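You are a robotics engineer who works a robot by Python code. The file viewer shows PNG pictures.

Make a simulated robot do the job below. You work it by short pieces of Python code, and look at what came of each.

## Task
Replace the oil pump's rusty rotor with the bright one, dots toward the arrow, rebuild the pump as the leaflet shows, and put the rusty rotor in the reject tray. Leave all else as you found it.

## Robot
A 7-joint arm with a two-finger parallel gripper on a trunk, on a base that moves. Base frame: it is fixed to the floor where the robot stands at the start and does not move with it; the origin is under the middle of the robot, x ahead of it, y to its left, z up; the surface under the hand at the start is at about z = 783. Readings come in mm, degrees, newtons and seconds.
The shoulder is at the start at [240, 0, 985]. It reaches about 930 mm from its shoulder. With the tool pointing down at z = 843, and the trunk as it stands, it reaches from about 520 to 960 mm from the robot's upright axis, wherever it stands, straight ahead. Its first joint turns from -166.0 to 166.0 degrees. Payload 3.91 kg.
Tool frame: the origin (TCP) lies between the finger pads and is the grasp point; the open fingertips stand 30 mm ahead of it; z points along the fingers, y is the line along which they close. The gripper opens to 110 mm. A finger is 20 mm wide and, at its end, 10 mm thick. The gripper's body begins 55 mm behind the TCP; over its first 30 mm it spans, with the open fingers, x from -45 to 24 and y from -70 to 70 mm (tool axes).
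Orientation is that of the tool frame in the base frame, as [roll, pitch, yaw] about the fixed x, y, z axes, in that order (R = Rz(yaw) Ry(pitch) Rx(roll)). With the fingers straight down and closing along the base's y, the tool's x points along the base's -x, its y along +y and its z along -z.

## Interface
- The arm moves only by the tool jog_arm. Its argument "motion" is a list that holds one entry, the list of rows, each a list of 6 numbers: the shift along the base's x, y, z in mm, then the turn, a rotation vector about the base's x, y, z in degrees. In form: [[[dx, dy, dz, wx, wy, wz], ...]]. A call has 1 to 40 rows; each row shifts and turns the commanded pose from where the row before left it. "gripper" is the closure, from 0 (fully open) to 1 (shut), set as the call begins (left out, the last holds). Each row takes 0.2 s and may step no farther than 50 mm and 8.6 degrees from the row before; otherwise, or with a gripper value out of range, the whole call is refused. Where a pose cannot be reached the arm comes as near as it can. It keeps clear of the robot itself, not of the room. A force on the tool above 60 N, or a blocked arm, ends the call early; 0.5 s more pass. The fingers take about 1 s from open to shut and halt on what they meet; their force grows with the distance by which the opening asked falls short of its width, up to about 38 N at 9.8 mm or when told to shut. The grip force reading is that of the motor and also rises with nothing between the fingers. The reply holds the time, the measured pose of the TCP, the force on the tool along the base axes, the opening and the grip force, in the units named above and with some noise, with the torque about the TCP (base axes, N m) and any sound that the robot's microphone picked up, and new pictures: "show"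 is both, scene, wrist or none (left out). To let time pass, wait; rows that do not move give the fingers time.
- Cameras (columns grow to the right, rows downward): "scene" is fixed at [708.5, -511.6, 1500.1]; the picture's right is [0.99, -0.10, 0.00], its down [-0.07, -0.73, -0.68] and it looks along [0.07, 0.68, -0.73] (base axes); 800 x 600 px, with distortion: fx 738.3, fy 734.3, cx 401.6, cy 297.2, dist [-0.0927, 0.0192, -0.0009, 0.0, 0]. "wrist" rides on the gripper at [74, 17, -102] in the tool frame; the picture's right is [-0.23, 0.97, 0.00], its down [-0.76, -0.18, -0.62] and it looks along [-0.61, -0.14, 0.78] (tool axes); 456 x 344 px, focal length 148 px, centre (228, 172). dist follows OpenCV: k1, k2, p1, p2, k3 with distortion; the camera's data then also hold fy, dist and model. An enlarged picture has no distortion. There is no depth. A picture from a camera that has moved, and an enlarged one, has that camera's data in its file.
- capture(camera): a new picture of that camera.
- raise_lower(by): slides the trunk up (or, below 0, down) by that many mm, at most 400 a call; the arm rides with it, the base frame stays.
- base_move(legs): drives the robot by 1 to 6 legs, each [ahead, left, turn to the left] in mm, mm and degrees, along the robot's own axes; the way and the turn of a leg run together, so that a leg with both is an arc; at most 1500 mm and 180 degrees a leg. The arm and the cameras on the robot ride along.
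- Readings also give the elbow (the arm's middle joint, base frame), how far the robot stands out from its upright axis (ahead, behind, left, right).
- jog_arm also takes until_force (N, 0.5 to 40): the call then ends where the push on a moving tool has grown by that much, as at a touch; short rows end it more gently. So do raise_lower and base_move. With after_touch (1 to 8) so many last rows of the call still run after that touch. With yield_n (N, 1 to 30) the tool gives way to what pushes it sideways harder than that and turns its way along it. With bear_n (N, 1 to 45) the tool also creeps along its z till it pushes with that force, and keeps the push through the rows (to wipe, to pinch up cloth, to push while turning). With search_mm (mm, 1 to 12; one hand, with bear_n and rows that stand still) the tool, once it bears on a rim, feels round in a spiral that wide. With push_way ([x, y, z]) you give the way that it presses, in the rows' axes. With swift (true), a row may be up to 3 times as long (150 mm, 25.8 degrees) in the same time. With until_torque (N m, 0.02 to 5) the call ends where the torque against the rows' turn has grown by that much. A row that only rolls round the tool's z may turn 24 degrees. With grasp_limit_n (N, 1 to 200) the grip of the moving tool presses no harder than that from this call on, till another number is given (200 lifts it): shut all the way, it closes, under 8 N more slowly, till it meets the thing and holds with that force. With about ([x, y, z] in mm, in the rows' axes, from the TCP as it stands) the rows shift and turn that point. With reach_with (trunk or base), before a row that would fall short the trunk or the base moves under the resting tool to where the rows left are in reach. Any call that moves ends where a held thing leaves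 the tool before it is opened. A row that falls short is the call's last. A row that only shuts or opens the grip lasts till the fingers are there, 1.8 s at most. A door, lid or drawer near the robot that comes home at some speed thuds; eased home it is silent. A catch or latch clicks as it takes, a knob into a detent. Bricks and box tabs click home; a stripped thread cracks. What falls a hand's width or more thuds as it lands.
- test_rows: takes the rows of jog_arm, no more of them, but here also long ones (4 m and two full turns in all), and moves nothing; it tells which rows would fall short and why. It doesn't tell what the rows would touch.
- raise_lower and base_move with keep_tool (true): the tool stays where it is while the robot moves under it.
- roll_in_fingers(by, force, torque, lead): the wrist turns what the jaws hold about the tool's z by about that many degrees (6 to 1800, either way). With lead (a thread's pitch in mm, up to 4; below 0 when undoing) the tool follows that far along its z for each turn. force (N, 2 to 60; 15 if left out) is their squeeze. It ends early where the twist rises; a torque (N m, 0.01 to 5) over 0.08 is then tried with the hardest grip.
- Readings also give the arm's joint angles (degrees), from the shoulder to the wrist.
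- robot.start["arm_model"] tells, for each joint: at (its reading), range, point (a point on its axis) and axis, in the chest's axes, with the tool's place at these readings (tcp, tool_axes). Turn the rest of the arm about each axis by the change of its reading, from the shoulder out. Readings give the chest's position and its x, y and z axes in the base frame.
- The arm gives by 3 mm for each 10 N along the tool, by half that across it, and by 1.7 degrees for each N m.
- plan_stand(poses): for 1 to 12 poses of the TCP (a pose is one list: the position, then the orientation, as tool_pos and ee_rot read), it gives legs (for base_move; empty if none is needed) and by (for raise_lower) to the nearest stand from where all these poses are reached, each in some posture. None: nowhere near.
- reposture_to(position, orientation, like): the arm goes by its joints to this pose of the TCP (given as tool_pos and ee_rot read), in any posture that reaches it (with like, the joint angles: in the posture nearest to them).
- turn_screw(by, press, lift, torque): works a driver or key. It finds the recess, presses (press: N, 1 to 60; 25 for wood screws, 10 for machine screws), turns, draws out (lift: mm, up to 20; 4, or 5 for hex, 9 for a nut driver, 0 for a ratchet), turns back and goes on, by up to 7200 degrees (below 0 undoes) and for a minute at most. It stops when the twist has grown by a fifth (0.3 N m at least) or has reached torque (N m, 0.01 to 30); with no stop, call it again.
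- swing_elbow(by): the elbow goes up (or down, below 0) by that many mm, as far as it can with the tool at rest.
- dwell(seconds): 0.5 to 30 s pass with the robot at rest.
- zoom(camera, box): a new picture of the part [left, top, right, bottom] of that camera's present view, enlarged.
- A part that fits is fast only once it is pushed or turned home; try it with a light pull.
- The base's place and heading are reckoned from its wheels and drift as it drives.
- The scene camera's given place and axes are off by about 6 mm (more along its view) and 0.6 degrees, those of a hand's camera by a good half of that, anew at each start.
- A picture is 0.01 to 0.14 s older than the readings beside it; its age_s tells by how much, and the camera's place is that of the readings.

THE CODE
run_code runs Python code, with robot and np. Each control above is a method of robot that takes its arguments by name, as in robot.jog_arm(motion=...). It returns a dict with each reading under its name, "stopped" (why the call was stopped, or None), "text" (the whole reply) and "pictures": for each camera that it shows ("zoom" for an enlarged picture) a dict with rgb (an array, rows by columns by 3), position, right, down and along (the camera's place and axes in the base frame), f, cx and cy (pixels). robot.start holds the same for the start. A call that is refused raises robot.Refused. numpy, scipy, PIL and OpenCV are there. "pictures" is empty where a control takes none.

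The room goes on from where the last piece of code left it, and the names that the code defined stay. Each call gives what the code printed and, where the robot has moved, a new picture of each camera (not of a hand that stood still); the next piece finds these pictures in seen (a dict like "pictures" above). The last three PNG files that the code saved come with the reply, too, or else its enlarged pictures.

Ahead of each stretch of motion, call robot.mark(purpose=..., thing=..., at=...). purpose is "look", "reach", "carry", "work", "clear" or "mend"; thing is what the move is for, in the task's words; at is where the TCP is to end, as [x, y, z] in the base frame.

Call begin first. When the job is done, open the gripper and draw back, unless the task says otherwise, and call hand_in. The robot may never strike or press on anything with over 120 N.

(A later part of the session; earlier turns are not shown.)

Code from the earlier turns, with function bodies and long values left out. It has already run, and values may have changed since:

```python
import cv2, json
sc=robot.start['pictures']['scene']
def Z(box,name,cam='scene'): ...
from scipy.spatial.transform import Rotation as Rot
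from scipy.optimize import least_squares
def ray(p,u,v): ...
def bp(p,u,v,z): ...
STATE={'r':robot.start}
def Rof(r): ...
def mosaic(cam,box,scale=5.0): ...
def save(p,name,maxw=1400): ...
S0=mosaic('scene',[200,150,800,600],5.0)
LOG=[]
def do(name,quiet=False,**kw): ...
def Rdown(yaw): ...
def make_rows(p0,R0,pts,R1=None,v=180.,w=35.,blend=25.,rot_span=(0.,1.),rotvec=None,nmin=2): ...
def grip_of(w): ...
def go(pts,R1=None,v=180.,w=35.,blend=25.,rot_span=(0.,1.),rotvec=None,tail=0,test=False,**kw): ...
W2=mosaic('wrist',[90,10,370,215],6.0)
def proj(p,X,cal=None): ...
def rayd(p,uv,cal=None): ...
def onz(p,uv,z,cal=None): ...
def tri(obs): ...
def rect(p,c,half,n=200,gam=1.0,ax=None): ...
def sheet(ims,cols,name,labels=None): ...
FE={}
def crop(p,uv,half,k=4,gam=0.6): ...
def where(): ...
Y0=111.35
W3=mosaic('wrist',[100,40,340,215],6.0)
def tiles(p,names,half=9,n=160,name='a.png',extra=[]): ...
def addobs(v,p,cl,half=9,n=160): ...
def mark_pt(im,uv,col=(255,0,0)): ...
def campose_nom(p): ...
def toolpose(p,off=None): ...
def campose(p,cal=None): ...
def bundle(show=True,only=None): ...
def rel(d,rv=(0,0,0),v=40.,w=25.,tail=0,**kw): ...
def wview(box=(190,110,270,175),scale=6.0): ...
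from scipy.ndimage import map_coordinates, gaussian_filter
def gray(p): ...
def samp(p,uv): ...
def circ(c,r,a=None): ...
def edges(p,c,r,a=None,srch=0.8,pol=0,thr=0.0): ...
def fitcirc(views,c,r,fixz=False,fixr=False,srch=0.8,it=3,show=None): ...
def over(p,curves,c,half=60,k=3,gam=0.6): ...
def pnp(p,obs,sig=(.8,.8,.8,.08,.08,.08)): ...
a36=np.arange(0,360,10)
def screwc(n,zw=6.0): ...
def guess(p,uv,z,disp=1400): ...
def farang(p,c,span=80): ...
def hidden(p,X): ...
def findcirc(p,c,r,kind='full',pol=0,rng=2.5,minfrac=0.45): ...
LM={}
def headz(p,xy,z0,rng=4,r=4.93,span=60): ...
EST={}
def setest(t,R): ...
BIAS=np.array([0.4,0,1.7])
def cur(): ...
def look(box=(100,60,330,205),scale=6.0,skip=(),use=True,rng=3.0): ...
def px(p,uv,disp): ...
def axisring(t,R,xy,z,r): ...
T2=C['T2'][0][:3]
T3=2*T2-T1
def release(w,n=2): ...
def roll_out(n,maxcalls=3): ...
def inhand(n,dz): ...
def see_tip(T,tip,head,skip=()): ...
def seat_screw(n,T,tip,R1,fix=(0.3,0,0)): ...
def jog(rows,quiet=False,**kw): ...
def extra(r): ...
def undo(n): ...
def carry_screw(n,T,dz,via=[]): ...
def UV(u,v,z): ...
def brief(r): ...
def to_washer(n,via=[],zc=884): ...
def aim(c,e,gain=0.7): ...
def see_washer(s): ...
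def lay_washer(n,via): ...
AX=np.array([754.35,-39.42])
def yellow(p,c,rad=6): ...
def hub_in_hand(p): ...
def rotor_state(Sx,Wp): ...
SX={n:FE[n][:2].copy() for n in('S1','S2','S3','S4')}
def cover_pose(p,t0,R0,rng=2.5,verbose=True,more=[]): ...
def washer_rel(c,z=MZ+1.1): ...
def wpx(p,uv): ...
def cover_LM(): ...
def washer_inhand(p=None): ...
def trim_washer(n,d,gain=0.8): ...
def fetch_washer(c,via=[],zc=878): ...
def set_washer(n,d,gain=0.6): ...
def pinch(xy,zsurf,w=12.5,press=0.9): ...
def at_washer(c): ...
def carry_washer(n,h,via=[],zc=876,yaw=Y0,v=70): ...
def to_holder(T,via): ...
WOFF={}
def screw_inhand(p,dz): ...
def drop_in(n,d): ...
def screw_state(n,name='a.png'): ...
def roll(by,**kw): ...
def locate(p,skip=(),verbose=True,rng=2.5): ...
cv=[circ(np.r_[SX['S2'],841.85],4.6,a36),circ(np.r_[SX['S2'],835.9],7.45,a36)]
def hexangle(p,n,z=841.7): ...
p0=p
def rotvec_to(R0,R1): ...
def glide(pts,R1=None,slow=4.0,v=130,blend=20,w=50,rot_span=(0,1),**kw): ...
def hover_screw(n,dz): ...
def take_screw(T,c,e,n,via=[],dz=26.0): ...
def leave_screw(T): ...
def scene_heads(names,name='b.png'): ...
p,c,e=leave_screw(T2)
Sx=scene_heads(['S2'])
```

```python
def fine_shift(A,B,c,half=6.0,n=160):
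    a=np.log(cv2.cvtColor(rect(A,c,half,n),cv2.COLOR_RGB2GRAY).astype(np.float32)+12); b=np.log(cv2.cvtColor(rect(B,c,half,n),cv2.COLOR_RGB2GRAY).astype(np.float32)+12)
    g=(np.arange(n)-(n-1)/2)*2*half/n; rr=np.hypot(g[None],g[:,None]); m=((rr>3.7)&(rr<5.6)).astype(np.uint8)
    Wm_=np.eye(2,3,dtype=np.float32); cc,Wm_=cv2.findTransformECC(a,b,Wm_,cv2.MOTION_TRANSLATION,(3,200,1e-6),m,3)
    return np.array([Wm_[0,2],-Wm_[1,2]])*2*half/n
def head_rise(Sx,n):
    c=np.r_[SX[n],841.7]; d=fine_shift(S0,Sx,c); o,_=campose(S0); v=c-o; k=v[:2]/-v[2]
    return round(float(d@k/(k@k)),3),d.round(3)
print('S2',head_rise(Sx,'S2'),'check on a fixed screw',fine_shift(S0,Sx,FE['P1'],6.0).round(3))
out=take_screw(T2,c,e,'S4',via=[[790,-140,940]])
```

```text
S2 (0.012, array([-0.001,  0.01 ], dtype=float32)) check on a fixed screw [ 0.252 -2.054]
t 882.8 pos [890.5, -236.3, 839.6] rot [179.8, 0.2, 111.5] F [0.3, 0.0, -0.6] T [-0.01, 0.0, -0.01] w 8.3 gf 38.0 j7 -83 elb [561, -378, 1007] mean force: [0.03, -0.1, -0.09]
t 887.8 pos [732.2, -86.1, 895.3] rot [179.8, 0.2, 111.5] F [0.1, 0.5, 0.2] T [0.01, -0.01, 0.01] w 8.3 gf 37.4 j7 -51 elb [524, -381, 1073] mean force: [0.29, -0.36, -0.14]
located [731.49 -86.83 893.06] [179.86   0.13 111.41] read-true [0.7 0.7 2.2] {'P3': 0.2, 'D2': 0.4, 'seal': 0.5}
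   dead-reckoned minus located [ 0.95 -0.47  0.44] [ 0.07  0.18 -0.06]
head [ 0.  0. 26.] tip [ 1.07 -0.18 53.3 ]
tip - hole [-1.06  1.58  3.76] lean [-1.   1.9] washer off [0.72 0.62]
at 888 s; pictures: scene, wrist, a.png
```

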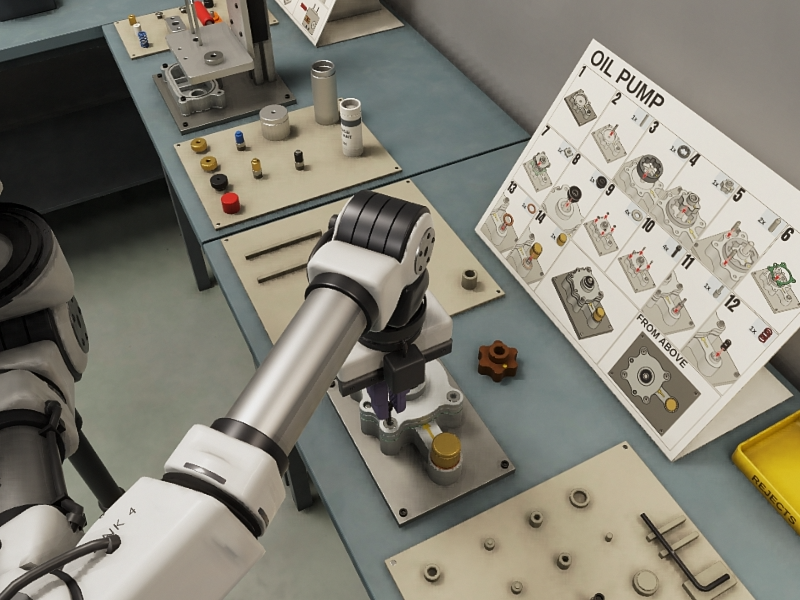

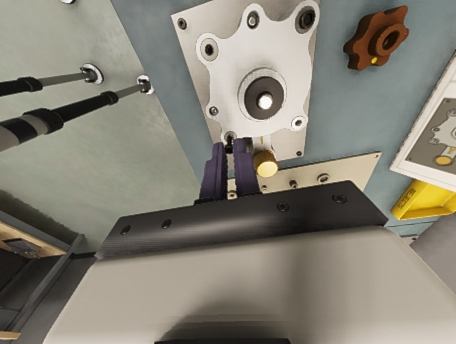

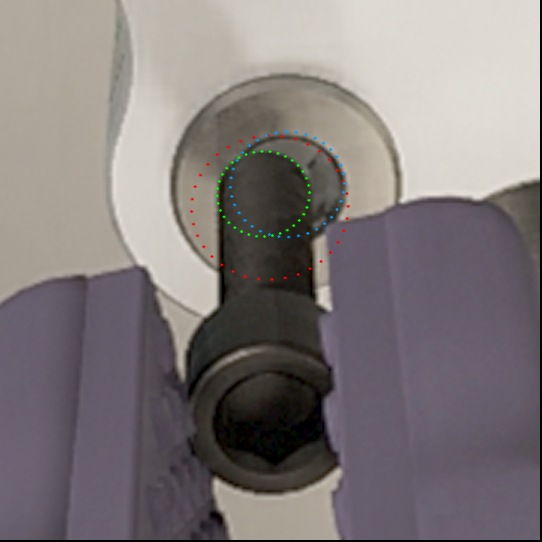

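```python
def tip_stereo(n,dz=26.0):
    p=look((100,40,330,205)); t,R=cur(); c=t+R@np.array([0,0,dz+27.3])
    u,v=cv2.projectPoints(c[None],cv2.Rodrigues(campose_nom(sc)[1].T)[0],-campose_nom(sc)[1].T@sc['position'],np.array([[738.3,0,401.6],[0,734.3,297.2],[0,0,1.]]),np.array(sc['dist'],float))[0].ravel()
    Sx=mosaic('scene',[int(u)-50,int(v)-50,int(u)+50,int(v)+25],6.0)
    g=findcirc(p,c,2.9,list(farang(p,c,85)+180),1,2.0,0.3); o,d=rayd(p,proj(p,g[0])); best=None
    for s in np.arange(-3,3,0.1):
        X=g[0]+d*s; a=farang(Sx,X,70)+180; e=circ([0,0,0],1,a)
        D=(samp(Sx,proj(Sx,X+e*3.15))-samp(Sx,proj(Sx,X+e*2.65))).mean(-1); sc_=np.sqrt(np.maximum(D,0)).mean()
        if best is None or sc_>best[0]: best=(sc_,X)
    X=best[1]; print('tip in hand',(R.T@(X-t)).round(2),'to hole',(X-np.r_[SX[n],836]).round(2),'score',round(float(best[0]),2),'washer off',WOFF[n].round(2))
    w=circ(np.r_[SX[n]+WOFF[n],836.0],3.65,a36)
    sheet([over(Sx,[circ(X,2.9,a36),w],X,70,3),over(p,[circ(X,2.9,a36),w],X,70,3)],2,'a.png')
    return X[:2]-SX[n],R.T@(X-t)
d,tip=tip_stereo('S4')
```

```text
located [731.49 -86.83 893.06] [179.86   0.13 111.41] read-true [0.7 0.7 2.2] {'P3': 0.2, 'D2': 0.4, 'seal': 0.5}
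   dead-reckoned minus located [0. 0. 0.] [-0.  0. -0.]
tip in hand [ 1.29 -0.14 52.85] to hole [-1.1   1.8   4.21] score 0.84 washer off [0.72 0.62]
at 888 s; pictures: a.png
```

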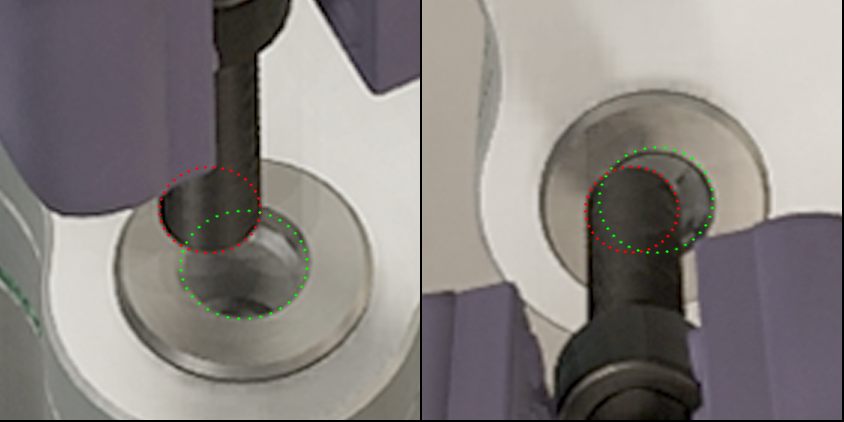

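```python
r=drop_in('S4',0.9*(d-0.4*WOFF['S4'])); z=screw_state('S4')
```

```text
t 891.2 pos [732.7, -89.7, 872.2] rot [179.9, 0.2, 111.5] F [1.1, 0.0, 0.9] T [0.0, -0.01, 0.0] w 8.3 gf 37.7 j7 -51 elb [524, -384, 1065] stopped in row 14: the force on the tool changed by as much as was asked; the commanded pose now lies on the row's line, as far along as the tool got
stopped at est z 870.5
located [732.64 -88.63 871.24] [179.87   0.05 111.38] read-true [ 0.1 -1.1  1. ] {'P3': 0.2, 'D2': 0.4, 'seal': 0.2}
   dead-reckoned minus located [ 0.09  0.4  -0.69] [-0.15 -0.03  0.12]
head top (np.float64(845.69), np.float32(1.07)) TCP-head 25.55 TCP-axis [ 0.49 -1.08]
at 891 s; pictures: scene, wrist, a.png
```

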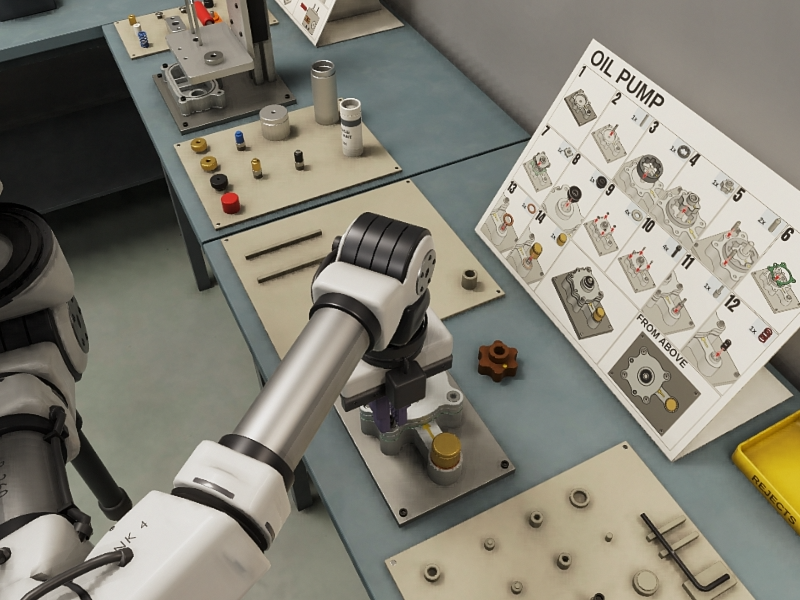

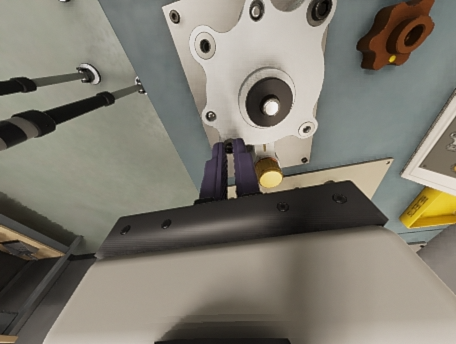

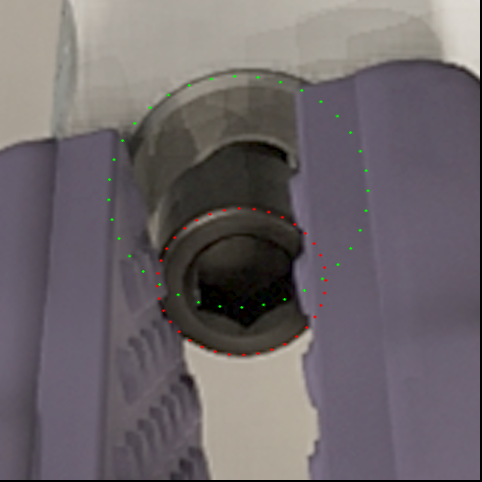

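```python
def centre_on(n,z):
    t,R=cur(); d=np.r_[0.8*(SX[n]-t[:2]),z-t[2]]
    if np.linalg.norm(d[:2])>0.55 or abs(d[2])>0.5:
        if STATE['r']['gripper_width']<12: release(15,1)
        jog([np.r_[d,0,0,0],[0]*6],quiet=True)
robot.mark(purpose='work',thing='cover screw (screw in)',at=[732.15,-87.55,867.3])
centre_on('S4',871.4)
r=roll(1080,force=20,torque=0.5); z=screw_state('S4')
```

```text
t 955.2 pos [731.8, -86.5, 872.2] rot [-179.5, -0.1, 30.6] F [-0.1, 0.1, -0.1] T [0.04, -0.02, 0.01] w 15.7 gf 0.0 j7 29 elb [522, -382, 1076] mean force: [-0.13, 0.38, -0.17] / fingers rolled: 980.0 / strokes: 7
located [732.27 -87.97 869.92] [-179.56   -0.32   30.47] read-true [-0.5  1.5  2.3] {'P1': 2.3, 'P4': 0.4, 'RA': 0.4, 'D1': 0.7, 'seal': 0.4}
   dead-reckoned minus located [-0.87  1.47  0.58] [-0.06  0.22  0.13]
head top (np.float64(842.82), np.float32(1.06)) TCP-head 27.1 TCP-axis [ 0.12 -0.42]
at 955 s; pictures: scene, wrist, a.png
```

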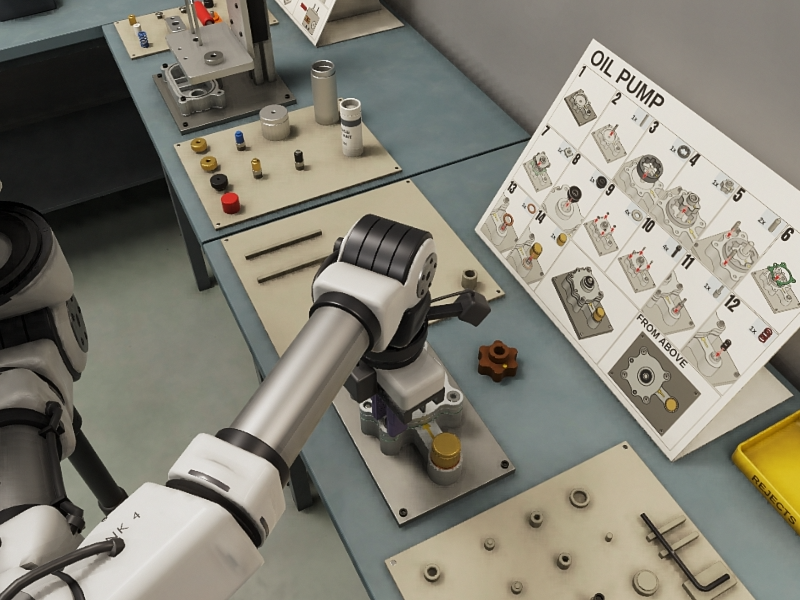

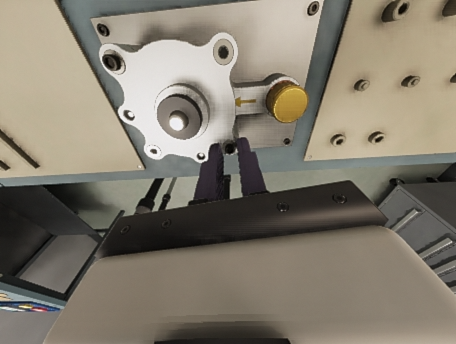

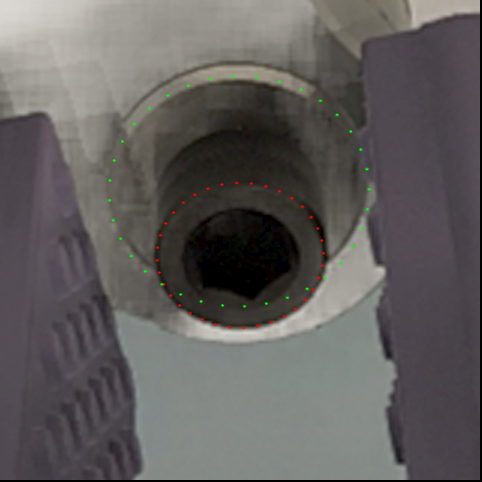

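```python
centre_on('S4',868.7)
r=roll(900,force=38,torque=0.5); z=screw_state('S4')
```

```text
t 999.6 pos [733.1, -87.3, 871.3] rot [-180.0, -0.4, 123.3] F [0.5, 0.3, 1.0] T [-0.02, -0.02, 0.01] w 15.2 gf 0.1 j7 -59 elb [547, -383, 974] mean force: [0.14, 0.0, -0.11] / fingers rolled: 434.0 / strokes: 5 / stopped: it turns too hard, or the strokes slip, at about 0.15 N m
located [732.16 -87.42 869.25] [-179.97   -0.56  123.24] read-true [0.9 0.1 2.1] {'P3': 0.5, 'D2': 0.4, 'seal': 0.3}
   dead-reckoned minus located [0.54 0.12 0.35] [-0.12 -0.12  0.06]
head top (np.float64(841.8), np.float32(1.04)) TCP-head 27.45 TCP-axis [0.01 0.13]
at 1000 s; pictures: scene, wrist, a.png
```

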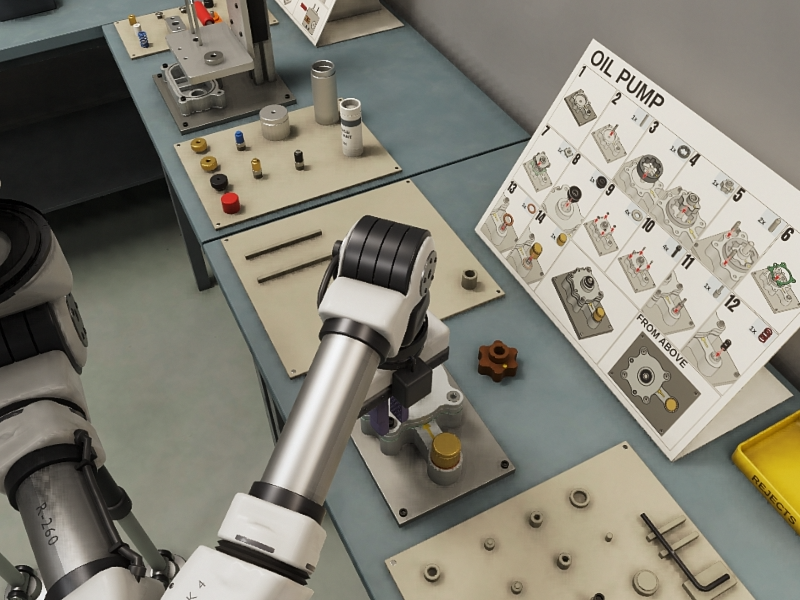

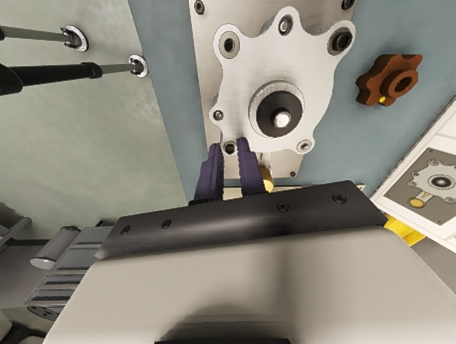

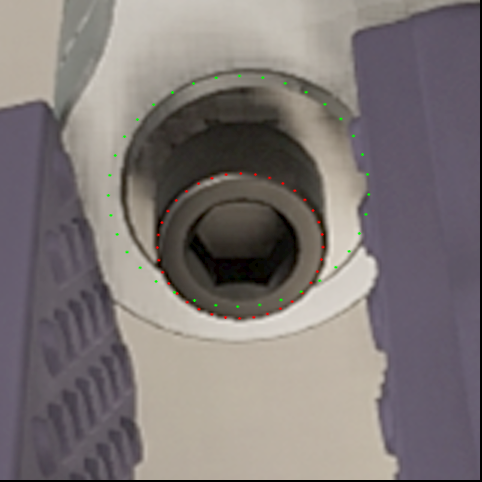

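```python
def firm(n,deg=30):
    p0=look((100,30,375,205)); a0=hexangle(p0,n); t,R=cur()
    jog([[0,0,867.4-t[2],0,0,0],[0]*6],quiet=True); jog([[0]*6]*2,gripper=1.0)
    r=jog([[0,0,0,0,0,-2.5]]*int(deg/2.5)+[[0]*6]*2,until_torque=0.35)
    p=look((100,30,375,205)); print('hex',a0,'->',hexangle(p,n),headz(p,SX[n],842,3))
    sheet([rect(q,np.r_[SX[n],841.7],8,240,0.5) for q in (p0,p)],2,'a.png')
firm('S4')
```

```text
located [732.15 -87.42 869.26] [-179.96   -0.56  123.25] read-true [0.9 0.1 2. ] {'P3': 0.6, 'D2': 0.4, 'seal': 0.3}
   dead-reckoned minus located [ 0.01  0.   -0.01] [ 0. -0. -0.]
t 1001.3 pos [733.0, -86.6, 868.9] rot [-180.0, -0.5, 123.3] F [-1.3, -0.3, 5.9] T [-0.03, 0.05, 0.0] w 8.6 gf 38.4 j7 -60 elb [549, -382, 983] mean force: [0.14, -0.12, 1.95]
t 1004.4 pos [733.1, -86.6, 868.7] rot [-179.9, -0.6, 93.4] F [0.4, -0.6, 4.6] T [-0.05, 0.09, 0.04] w 8.7 gf 37.9 j7 -32 elb [528, -389, 1044] mean force: [0.11, -0.05, 3.37]
located [732.25 -87.66 866.93] [-179.97   -0.88   93.45] read-true [0.9 1.1 1.8] {'P1': 0.7, 'P3': 0.9, 'ring': 0.5, 'D2': 0.7, 'seal': 0.4}
   dead-reckoned minus located [-0.09  0.24  0.47] [-0.31 -0.01 -0.2 ]
hex 18 -> 56 (np.float64(841.9), np.float32(1.24))
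at 1011 s; pictures: scene, wrist, a.png
```

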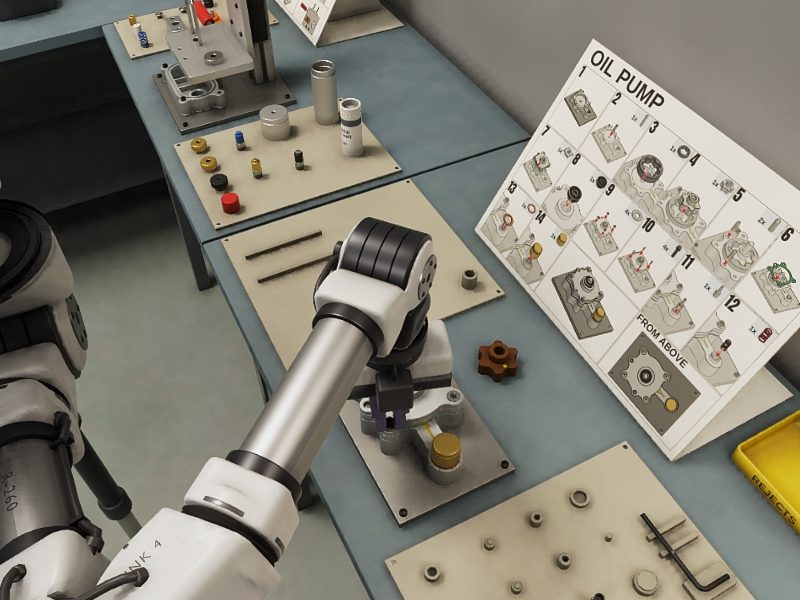

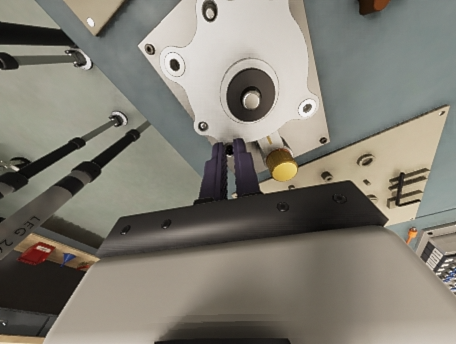

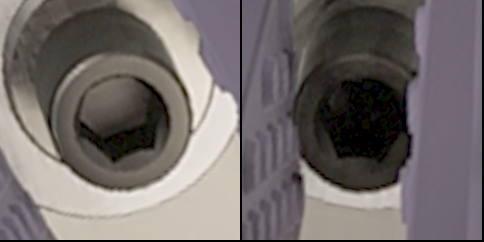

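```python
res=[]
for i in range(3):
    r=jog([[0,0,0,0,0,-2.5]]*6,until_torque=0.35)
    p=wview((190,110,266,167)); t,R=toolpose(p); p['off']=np.r_[EST['t']-t,0,0,0]
    res.append(rect(p,np.r_[SX['S4'],841.7],8,240,0.4)); print('hex',hexangle(p,'S4'))
sheet(res,3,'a.png')
```

```text
t 1016.6 pos [733.1, -86.5, 868.6] rot [-179.9, -0.6, 78.6] F [0.7, 0.0, 0.0] T [0.01, -0.04, 0.1] w 8.7 gf 38.0 j7 -18 elb [526, -385, 1053] 
hex 47
t 1018.8 pos [733.2, -86.4, 868.6] rot [179.8, -0.7, 63.6] F [-1.4, 0.3, 4.9] T [0.0, 0.03, 0.07] w 8.9 gf 37.7 j7 -3 elb [523, -383, 1064] 
hex 38
t 1021.0 pos [733.5, -86.3, 868.6] rot [180.0, -0.5, 48.4] F [3.9, 0.3, -0.7] T [0.0, -0.09, 0.08] w 8.2 gf 37.8 j7 11 elb [522, -382, 1077] 
hex 24
at 1022 s; pictures: scene, wrist, a.png
```

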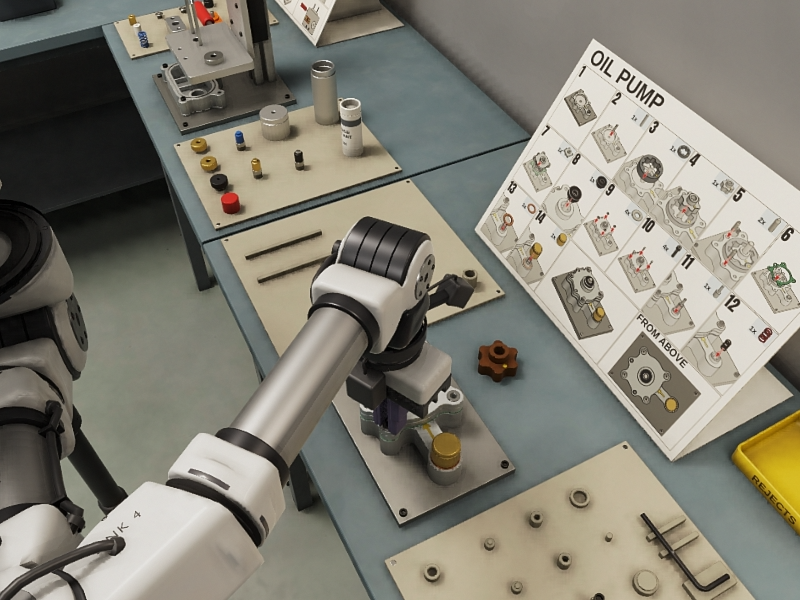

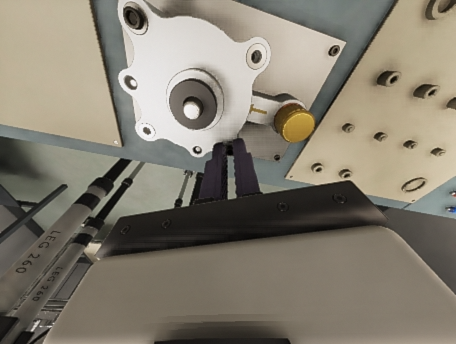

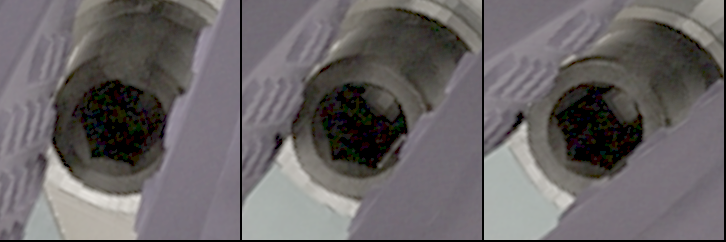

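```python
p,c,e=leave_screw(T3); Sx=scene_heads(['S2','S4']); print('S2',head_rise(Sx,'S2'),'S4',head_rise(Sx,'S4'))
```

```text
t 1028.5 pos [908.5, -282.8, 850.5] rot [179.8, 0.4, 111.1] F [-0.2, 0.4, -0.2] T [-0.02, -0.01, 0.02] w 20.1 gf 0.1 j7 -90 elb [562, -372, 1024] mean force: [-0.19, 0.5, -0.29]
located [ 909.3  -283.53  849.11] [179.86   0.34 111.09] read-true [-0.8  0.7  1.4] {'dow2': 0.1}
   dead-reckoned minus located [-0.79  0.6  -0.11] [0.27 0.25 0.26]
head seen [ 907.96 -283.48  811.7 ] (0.0360354671154246, 1.0, 1.0004041194915771) holder [ 908.51 -282.93  795.75]
S2 head z now (np.float64(841.95), np.float32(1.14)) at first (np.float64(841.9), np.float32(1.01)) hex now 54 at first 20
S4 head z now (np.float64(841.75), np.float32(1.22)) at first (np.float64(841.85), np.float32(1.12)) hex now 46 at first 20
S2 (0.058, array([0.004, 0.046], dtype=float32)) S4 (-0.092, array([ 0.023, -0.061], dtype=float32))
at 1029 s; pictures: scene, wrist, b.png
```

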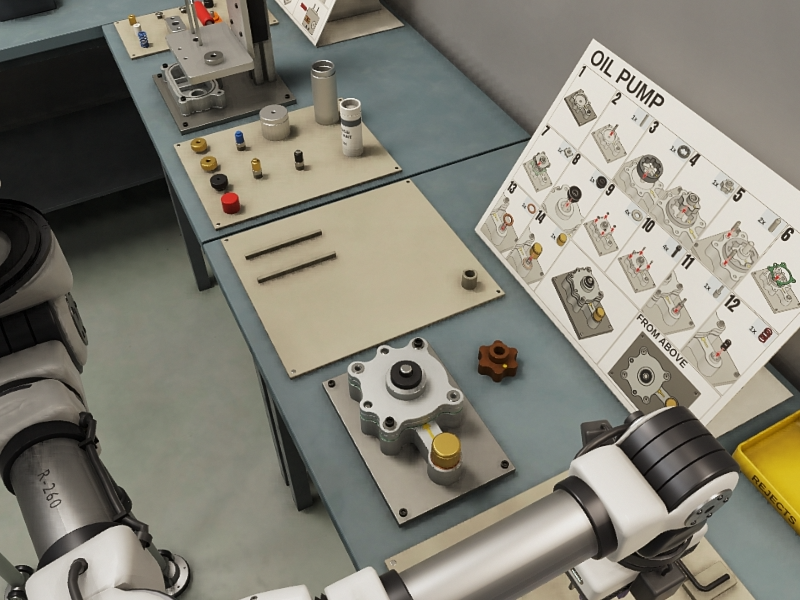

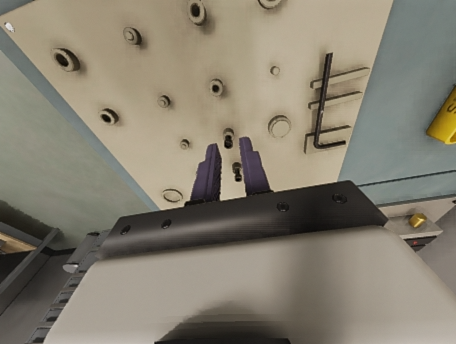

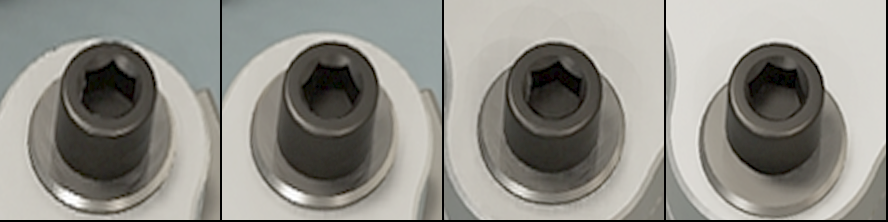

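```python
import os,glob
fs=sorted(os.listdir('.')); print(len(fs),fs[:30])
def zoomS(box):
    p=dict(robot.zoom(camera='scene',box=box)['pictures']['zoom']); p['cam']='scene'; return p
def fine_shift(A,B,c,r0=3.6,r1=4.85,half=6.0,n=200):
    f=lambda q: gaussian_filter(np.log(cv2.cvtColor(rect(q,c,half,n),cv2.COLOR_RGB2GRAY).astype(np.float32)+12),1.5)
    a,b=f(A),f(B); g=(np.arange(n)-(n-1)/2)*2*half/n; rr=np.hypot(g[None],g[:,None]); m=(rr>r0)&(rr<r1); yy,xx=np.nonzero(m)
    def res(x): return (map_coordinates(b,[yy+x[1],xx+x[0]],order=1)*x[2]+x[3]+x[4]*(yy-100)/100+x[5]*(xx-100)/100-a[m])
    s=least_squares(res,[0.1,0.1,1,0,0,0],diff_step=None,x_scale=[1,1,.1,.1,.1,.1],loss='soft_l1',f_scale=0.05); return np.array([s.x[0],-s.x[1]])*2*half/n
def head_rise(A,B,n,**k):
    c=np.r_[SX[n],841.7]; d=fine_shift(A,B,c,**k); o,_=campose(S0); v=c-o; kk=v[:2]/-v[2]; return round(float(d@kk/(kk@kk)),3)
Sy=mosaic('scene',[325,325,485,445],5.0)
for B in (Sx,Sy): print({n:(head_rise(S0,B,n),head_rise(S0,B,n,r0=4.0,r1=5.2)) for n in('S2','S4')},'fixed P1',fine_shift(S0,B,FE['P1']-[0,0,0.2],3.0,4.2) if B is Sy else '')
```

```text
10 ['.link', '.mark', '.new', '.shown', 'a.png', 'b.png', 'c.png', 'now.json', 'pics', 'printed.txt']
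{'S2': (0.016, 0.0), 'S4': (-0.052, -0.053)} fixed P1 
{'S2': (0.008, 0.018), 'S4': (-0.084, -0.088)} fixed P1 [-0.007  0.001]
at 1029 s; pictures: 1597_zoom.png
```

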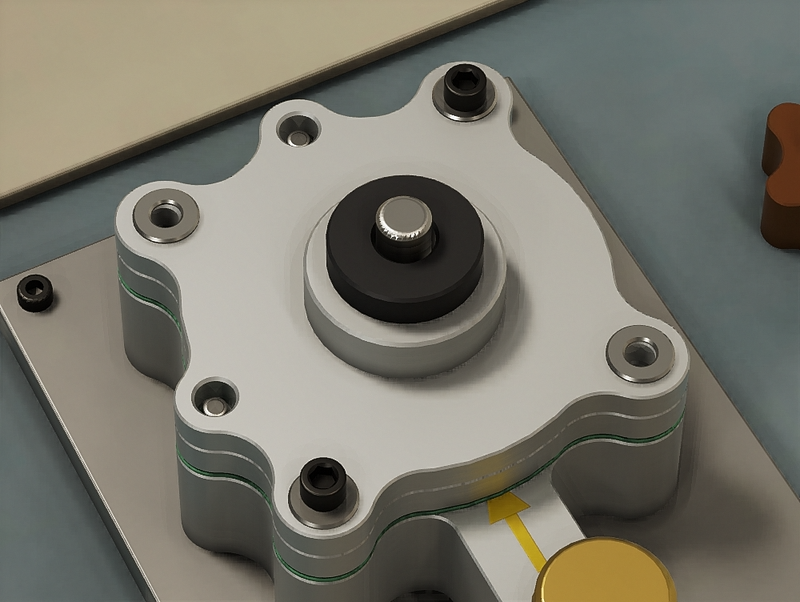

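```python
import inspect
r=robot.capture(camera='scene'); from PIL import Image
Image.fromarray(r['pictures']['scene']['rgb']).save('a.png')
Sx=mosaic('scene',[335,325,475,480],6.0); save(Sx['rgb'],'b.png') if True else None
Image.fromarray(p['rgb']).save('c.png')
for l in LOG[-40:]: print(l[0], {k:(v if k!='motion' else len(v[0])) for k,v in l[1].items()})
```

```text
jog_arm {'motion': 2}
jog_arm {'motion': 3, 'gripper': 0.8981818181818182, 'grasp_limit_n': 200}
jog_arm {'motion': 33}
jog_arm {'motion': 6, 'until_force': 2.5}
jog_arm {'motion': 3}
jog_arm {'motion': 1, 'gripper': 0.8181818181818181}
jog_arm {'motion': 15, 'gripper': 0.8181818181818181}
jog_arm {'motion': 3}
jog_arm {'motion': 2, 'gripper': 1.0}
jog_arm {'motion': 3}
jog_arm {'motion': 20}
jog_arm {'motion': 13, 'until_force': 5}
roll_in_fingers {'by': 720, 'lead': 1.0, 'force': 20, 'torque': 0.5}
jog_arm {'motion': 2}
roll_in_fingers {'by': 1080, 'lead': 1.0, 'force': 20, 'torque': 0.5}
jog_arm {'motion': 2}
jog_arm {'motion': 2, 'gripper': 1.0}
jog_arm {'motion': 15, 'until_torque': 0.35}
jog_arm {'motion': 1, 'gripper': 0.8181818181818181}
jog_arm {'motion': 2}
jog_arm {'motion': 37}
jog_arm {'motion': 3}
jog_arm {'motion': 2, 'gripper': 1.0}
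jog_arm {'motion': 3}
jog_arm {'motion': 20}
jog_arm {'motion': 14, 'until_force': 5}
jog_arm {'motion': 1, 'gripper': 0.8636363636363636}
jog_arm {'motion': 2}
roll_in_fingers {'by': 1080, 'lead': 1.0, 'force': 20, 'torque': 0.5}
jog_arm {'motion': 2}
roll_in_fingers {'by': 900, 'lead': 1.0, 'force': 38, 'torque': 0.5}
jog_arm {'motion': 2}
jog_arm {'motion': 2, 'gripper': 1.0}
jog_arm {'motion': 14, 'until_torque': 0.35}
jog_arm {'motion': 6, 'until_torque': 0.35}
jog_arm {'motion': 6, 'until_torque': 0.35}
jog_arm {'motion': 6, 'until_torque': 0.35}
jog_arm {'motion': 1, 'gripper': 0.8181818181818181}
jog_arm {'motion': 2}
jog_arm {'motion': 19}
at 1029 s; pictures: a.png, b.png, c.png
```

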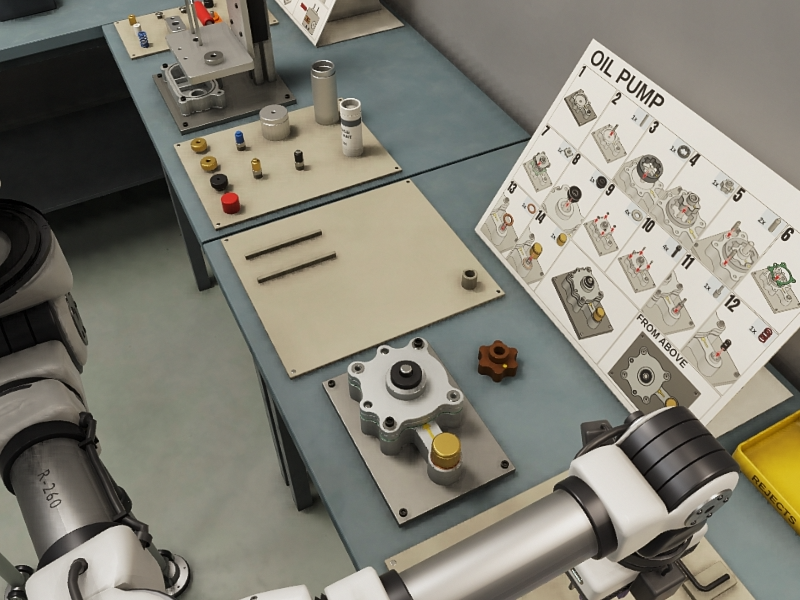

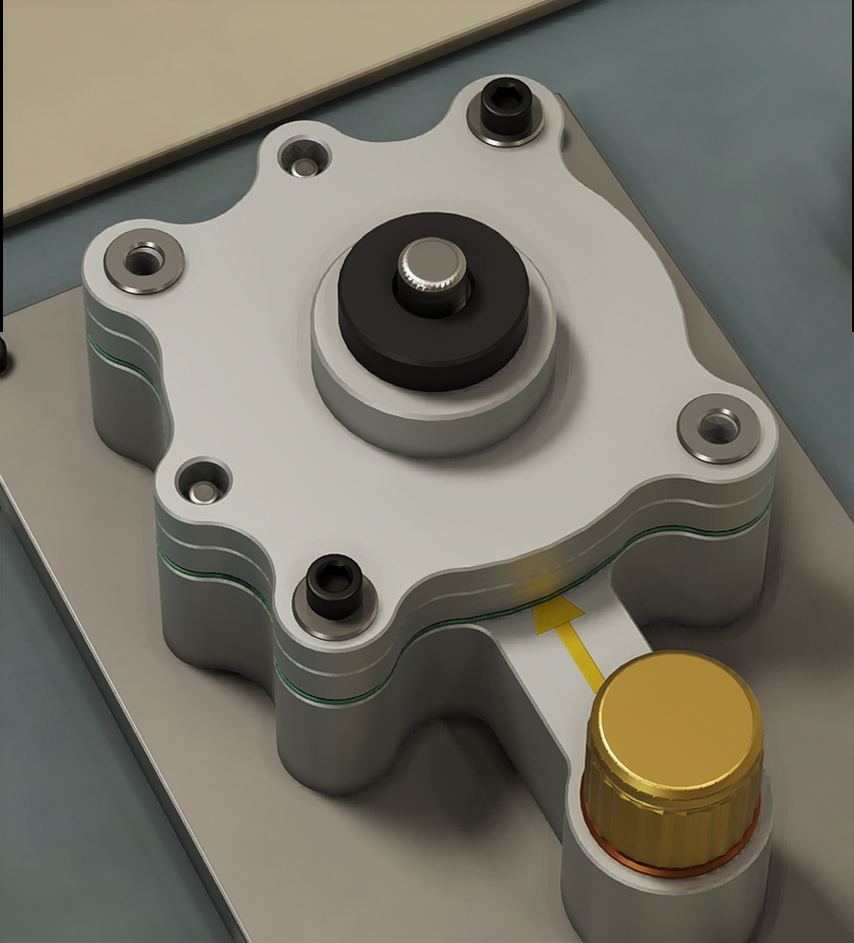

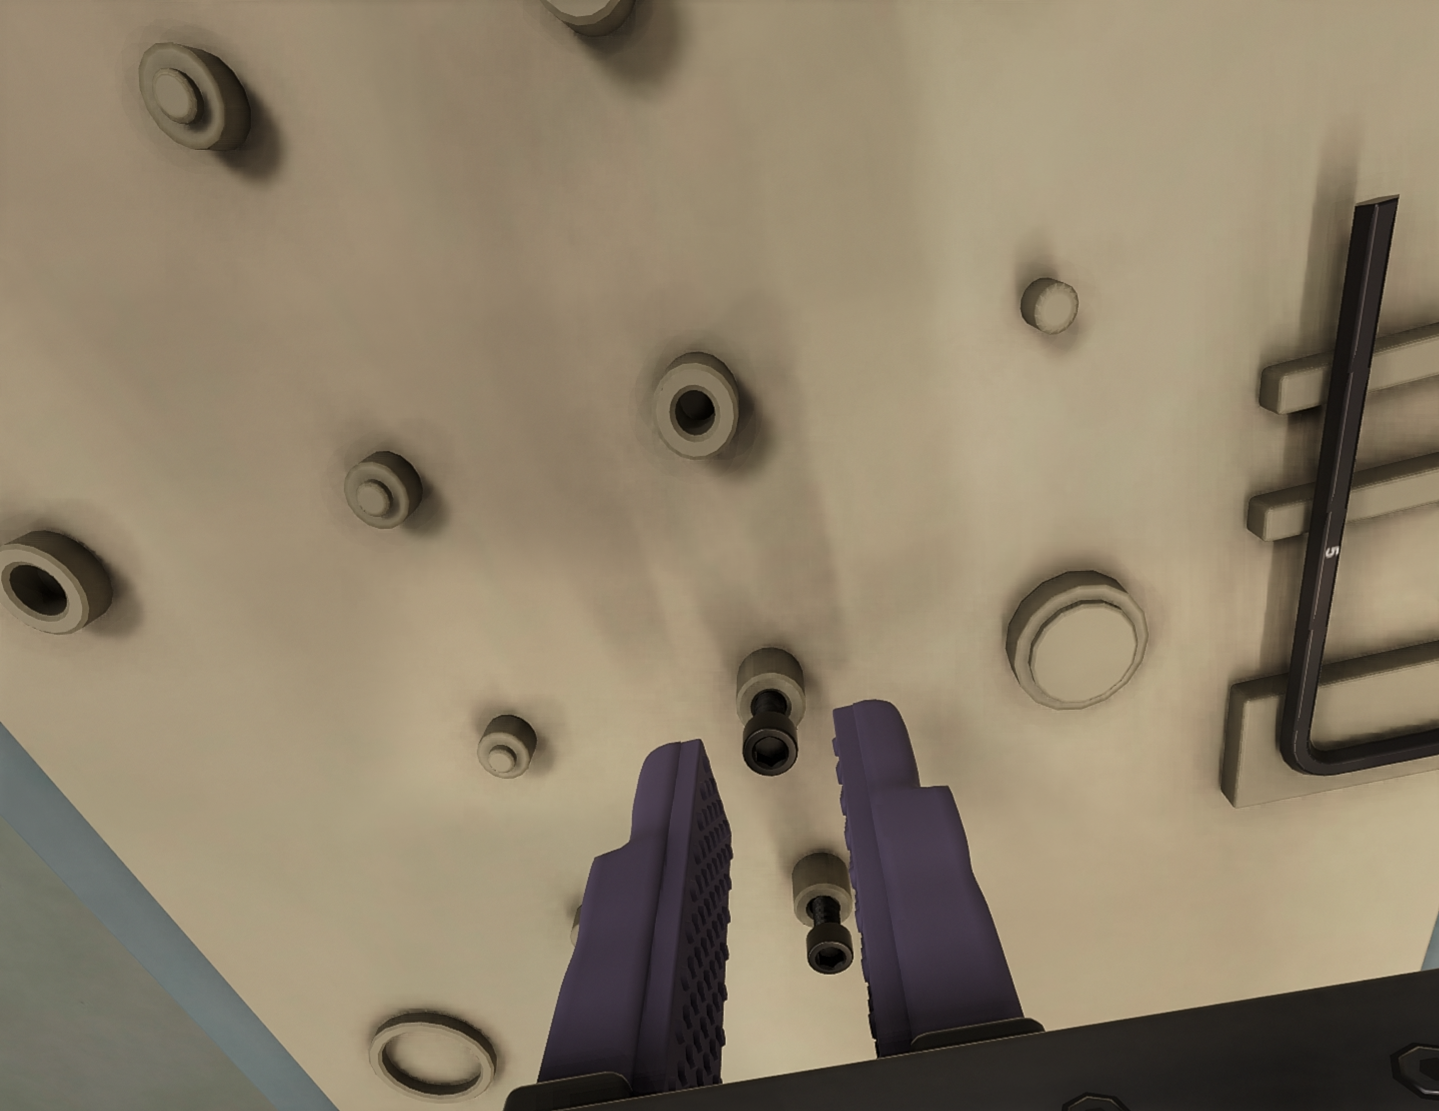

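```python
n='S1'
robot.mark(purpose='reach',thing='cover screw (in its holder)',at=[float(T3[0]),float(T3[1]),838.0])
h=take_screw(T3,c,e,n,via=[[790,-140,940]])
d,tip=tip_stereo(n); print(d,tip)
```

```text
t 1030.4 pos [908.4, -281.8, 840.0] rot [179.7, 0.3, 111.1] F [0.3, -0.6, 1.4] T [-0.04, -0.02, 0.06] w 8.4 gf 37.6 j7 -90 elb [558, -377, 1020] mean force: [-0.06, 0.05, 0.06]
t 1036.6 pos [702.5, -10.8, 894.4] rot [180.0, 0.0, 111.4] F [0.0, 0.3, -0.2] T [0.0, -0.01, 0.01] w 8.4 gf 37.5 j7 -37 elb [575, -351, 1099] mean force: [0.11, 0.19, -0.5]
located [702.21 -11.36 893.54] [179.92  -0.15 111.49] read-true [0.3 0.6 0.9] {'P1': 1.0, 'P2': 1.2, 'LA': 0.8, 'D1': 1.2, 'seal': 1.0}
   dead-reckoned minus located [ 1.15 -1.27 -0.04] [-0.17  0.02 -0.14]
head [-0.14 -0.19 26.4 ] tip [ 1.17  1.11 53.3 ]
tip - hole [-0.26  3.09  4.24] lean [1.5 3.7] washer off [0.66 0.44]
located [702.21 -11.36 893.55] [179.92  -0.15 111.49] read-true [0.3 0.6 0.9] {'P1': 1.1, 'P2': 1.2, 'LA': 0.8, 'D1': 1.2, 'seal': 1.0}
   dead-reckoned minus located [ 0.   -0.   -0.01] [-0. -0. -0.]
tip in hand [ 2.42  1.33 50.69] to hole [-0.52  4.33  6.86] score 0.27 washer off [0.66 0.44]
[-0.52   4.327] [ 2.42   1.326 50.695]
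at 1037 s; pictures: scene, wrist, a.png
```

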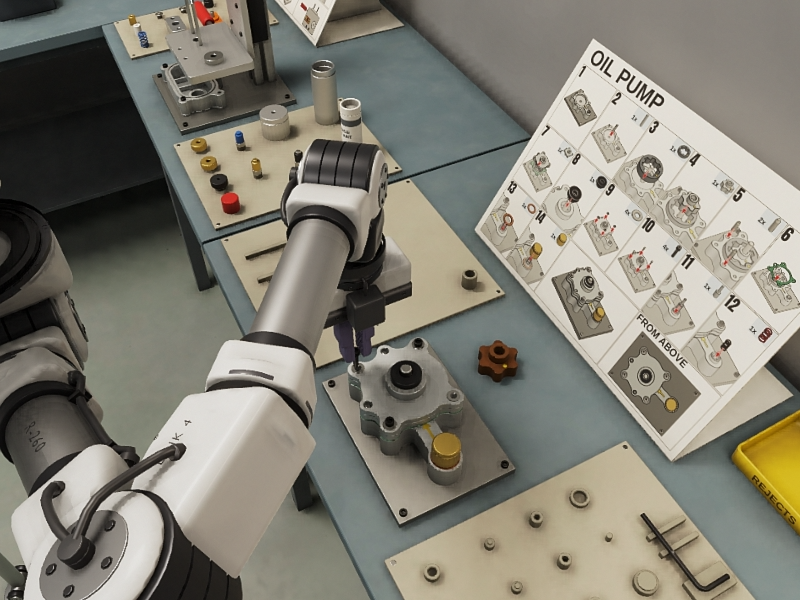

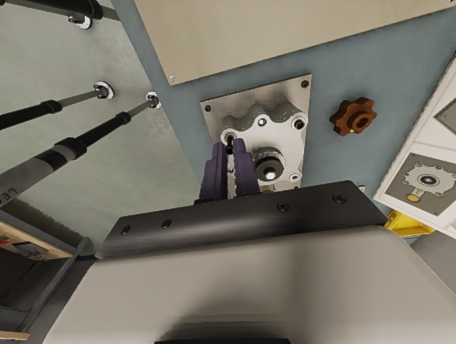

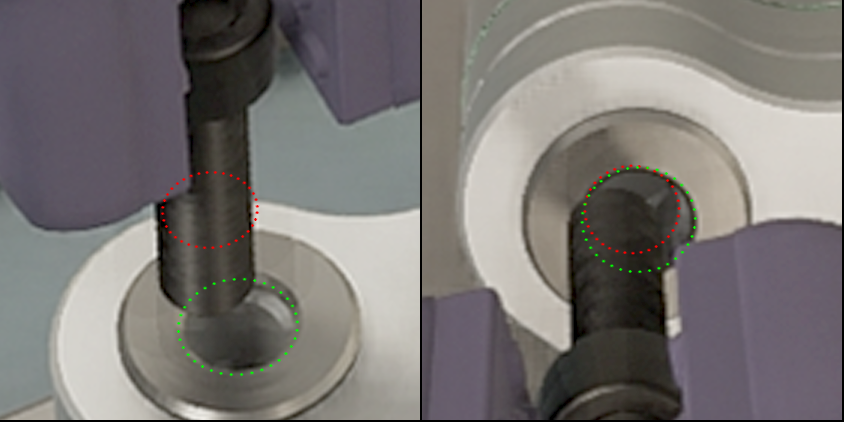

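```python
p=look((100,40,330,205)); t,R=cur()
X0=t+R@tip
c_=t+R@np.array([0,0,53.3])
u,v=cv2.projectPoints(c_[None],cv2.Rodrigues(campose_nom(sc)[1].T)[0],-campose_nom(sc)[1].T@sc['position'],np.array([[738.3,0,401.6],[0,734.3,297.2],[0,0,1.]]),np.array(sc['dist'],float))[0].ravel()
Sx=mosaic('scene',[int(u)-50,int(v)-50,int(u)+50,int(v)+25],6.0)
pw=np.ravel(proj(p,X0))+(np.array([193.5,230])-210)/3
ps=np.ravel(proj(Sx,X0))+(np.array([206.5,278.5])-210)/3
o1,d1=rayd(p,pw); o2,d2=rayd(Sx,ps)
A=np.c_[d1,-d2]; s=np.linalg.lstsq(A,o2-o1,rcond=None)[0]; Xa=o1+d1*s[0]; Xb=o2+d2*s[1]; X=(Xa+Xb)/2
print(Xa,Xb,'in hand',(R.T@(X-t)).round(2),'to hole',(X-np.r_[SX[n],836]).round(2))
w=circ(np.r_[SX[n]+WOFF[n],836.0],3.65,a36)
sheet([over(Sx,[circ(Xa,2.9,a36),w],X,70,4),over(p,[circ(Xa,2.9,a36),w],X,70,4)],2,'a.png')
```

```text
located [702.21 -11.36 893.55] [179.92  -0.15 111.49] read-true [0.3 0.6 0.9] {'P1': 1.1, 'P2': 1.2, 'LA': 0.7, 'D1': 1.2, 'seal': 1.0}
   dead-reckoned minus located [ 0.  0. -0.] [-0.  0. -0.]
[702.035 -11.389 839.846] [702.055 -11.387 839.847] in hand [-0.1  -0.24 53.7 ] to hole [-1.06  1.41  3.85]
at 1037 s; pictures: a.png
```

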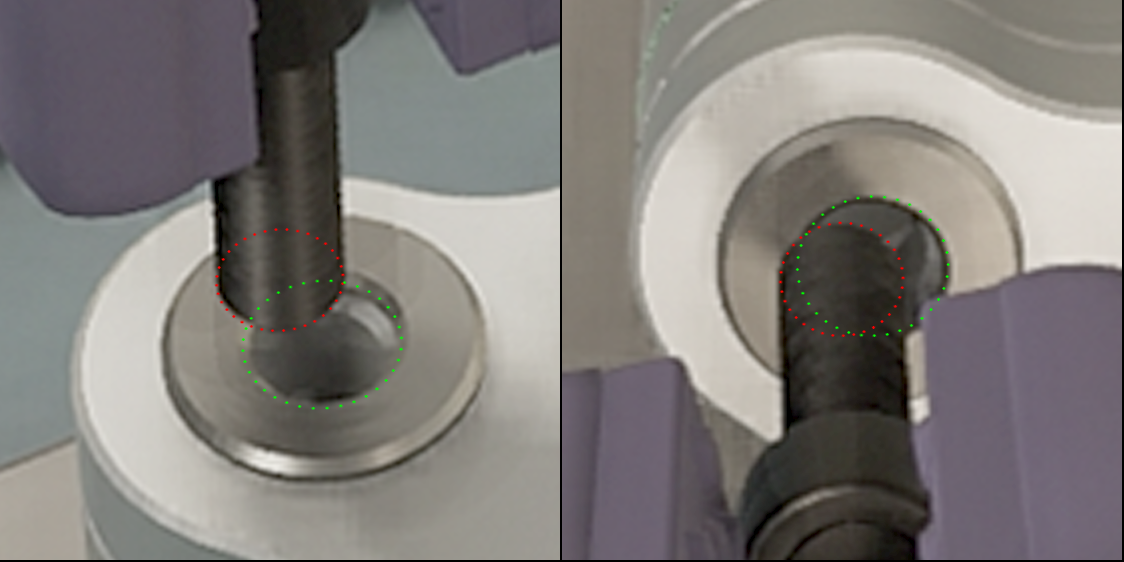

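```python
d=X[:2]-SX[n]
robot.mark(purpose='carry',thing='cover screw (into its hole)',at=[float(SX[n][0]),float(SX[n][1]),871.3])
r=drop_in(n,0.9*(d-0.4*WOFF[n])); zt=screw_state(n)
```

```text
t 1039.7 pos [703.4, -12.5, 873.5] rot [180.0, 0.0, 111.5] F [-0.1, -0.2, 1.1] T [-0.03, 0.01, 0.02] w 8.4 gf 37.9 j7 -37 elb [577, -351, 1091] stopped in row 13: the force on the tool changed by as much as was asked; the commanded pose now lies on the row's line, as far along as the tool got
stopped at est z 871.8
located [702.87 -12.94 872.  ] [179.94  -0.22 111.54] read-true [0.5 0.4 1.5] {'P1': 0.9, 'P2': 0.8, 'LA': 0.5, 'D1': 1.6}
   dead-reckoned minus located [ 0.53  0.47 -0.24] [-0.23 -0.02 -0.04]
head top (np.float64(846.1), np.float32(1.13)) TCP-head 25.9 TCP-axis [-0.23 -0.14]
at 1040 s; pictures: scene, wrist, a.png
```

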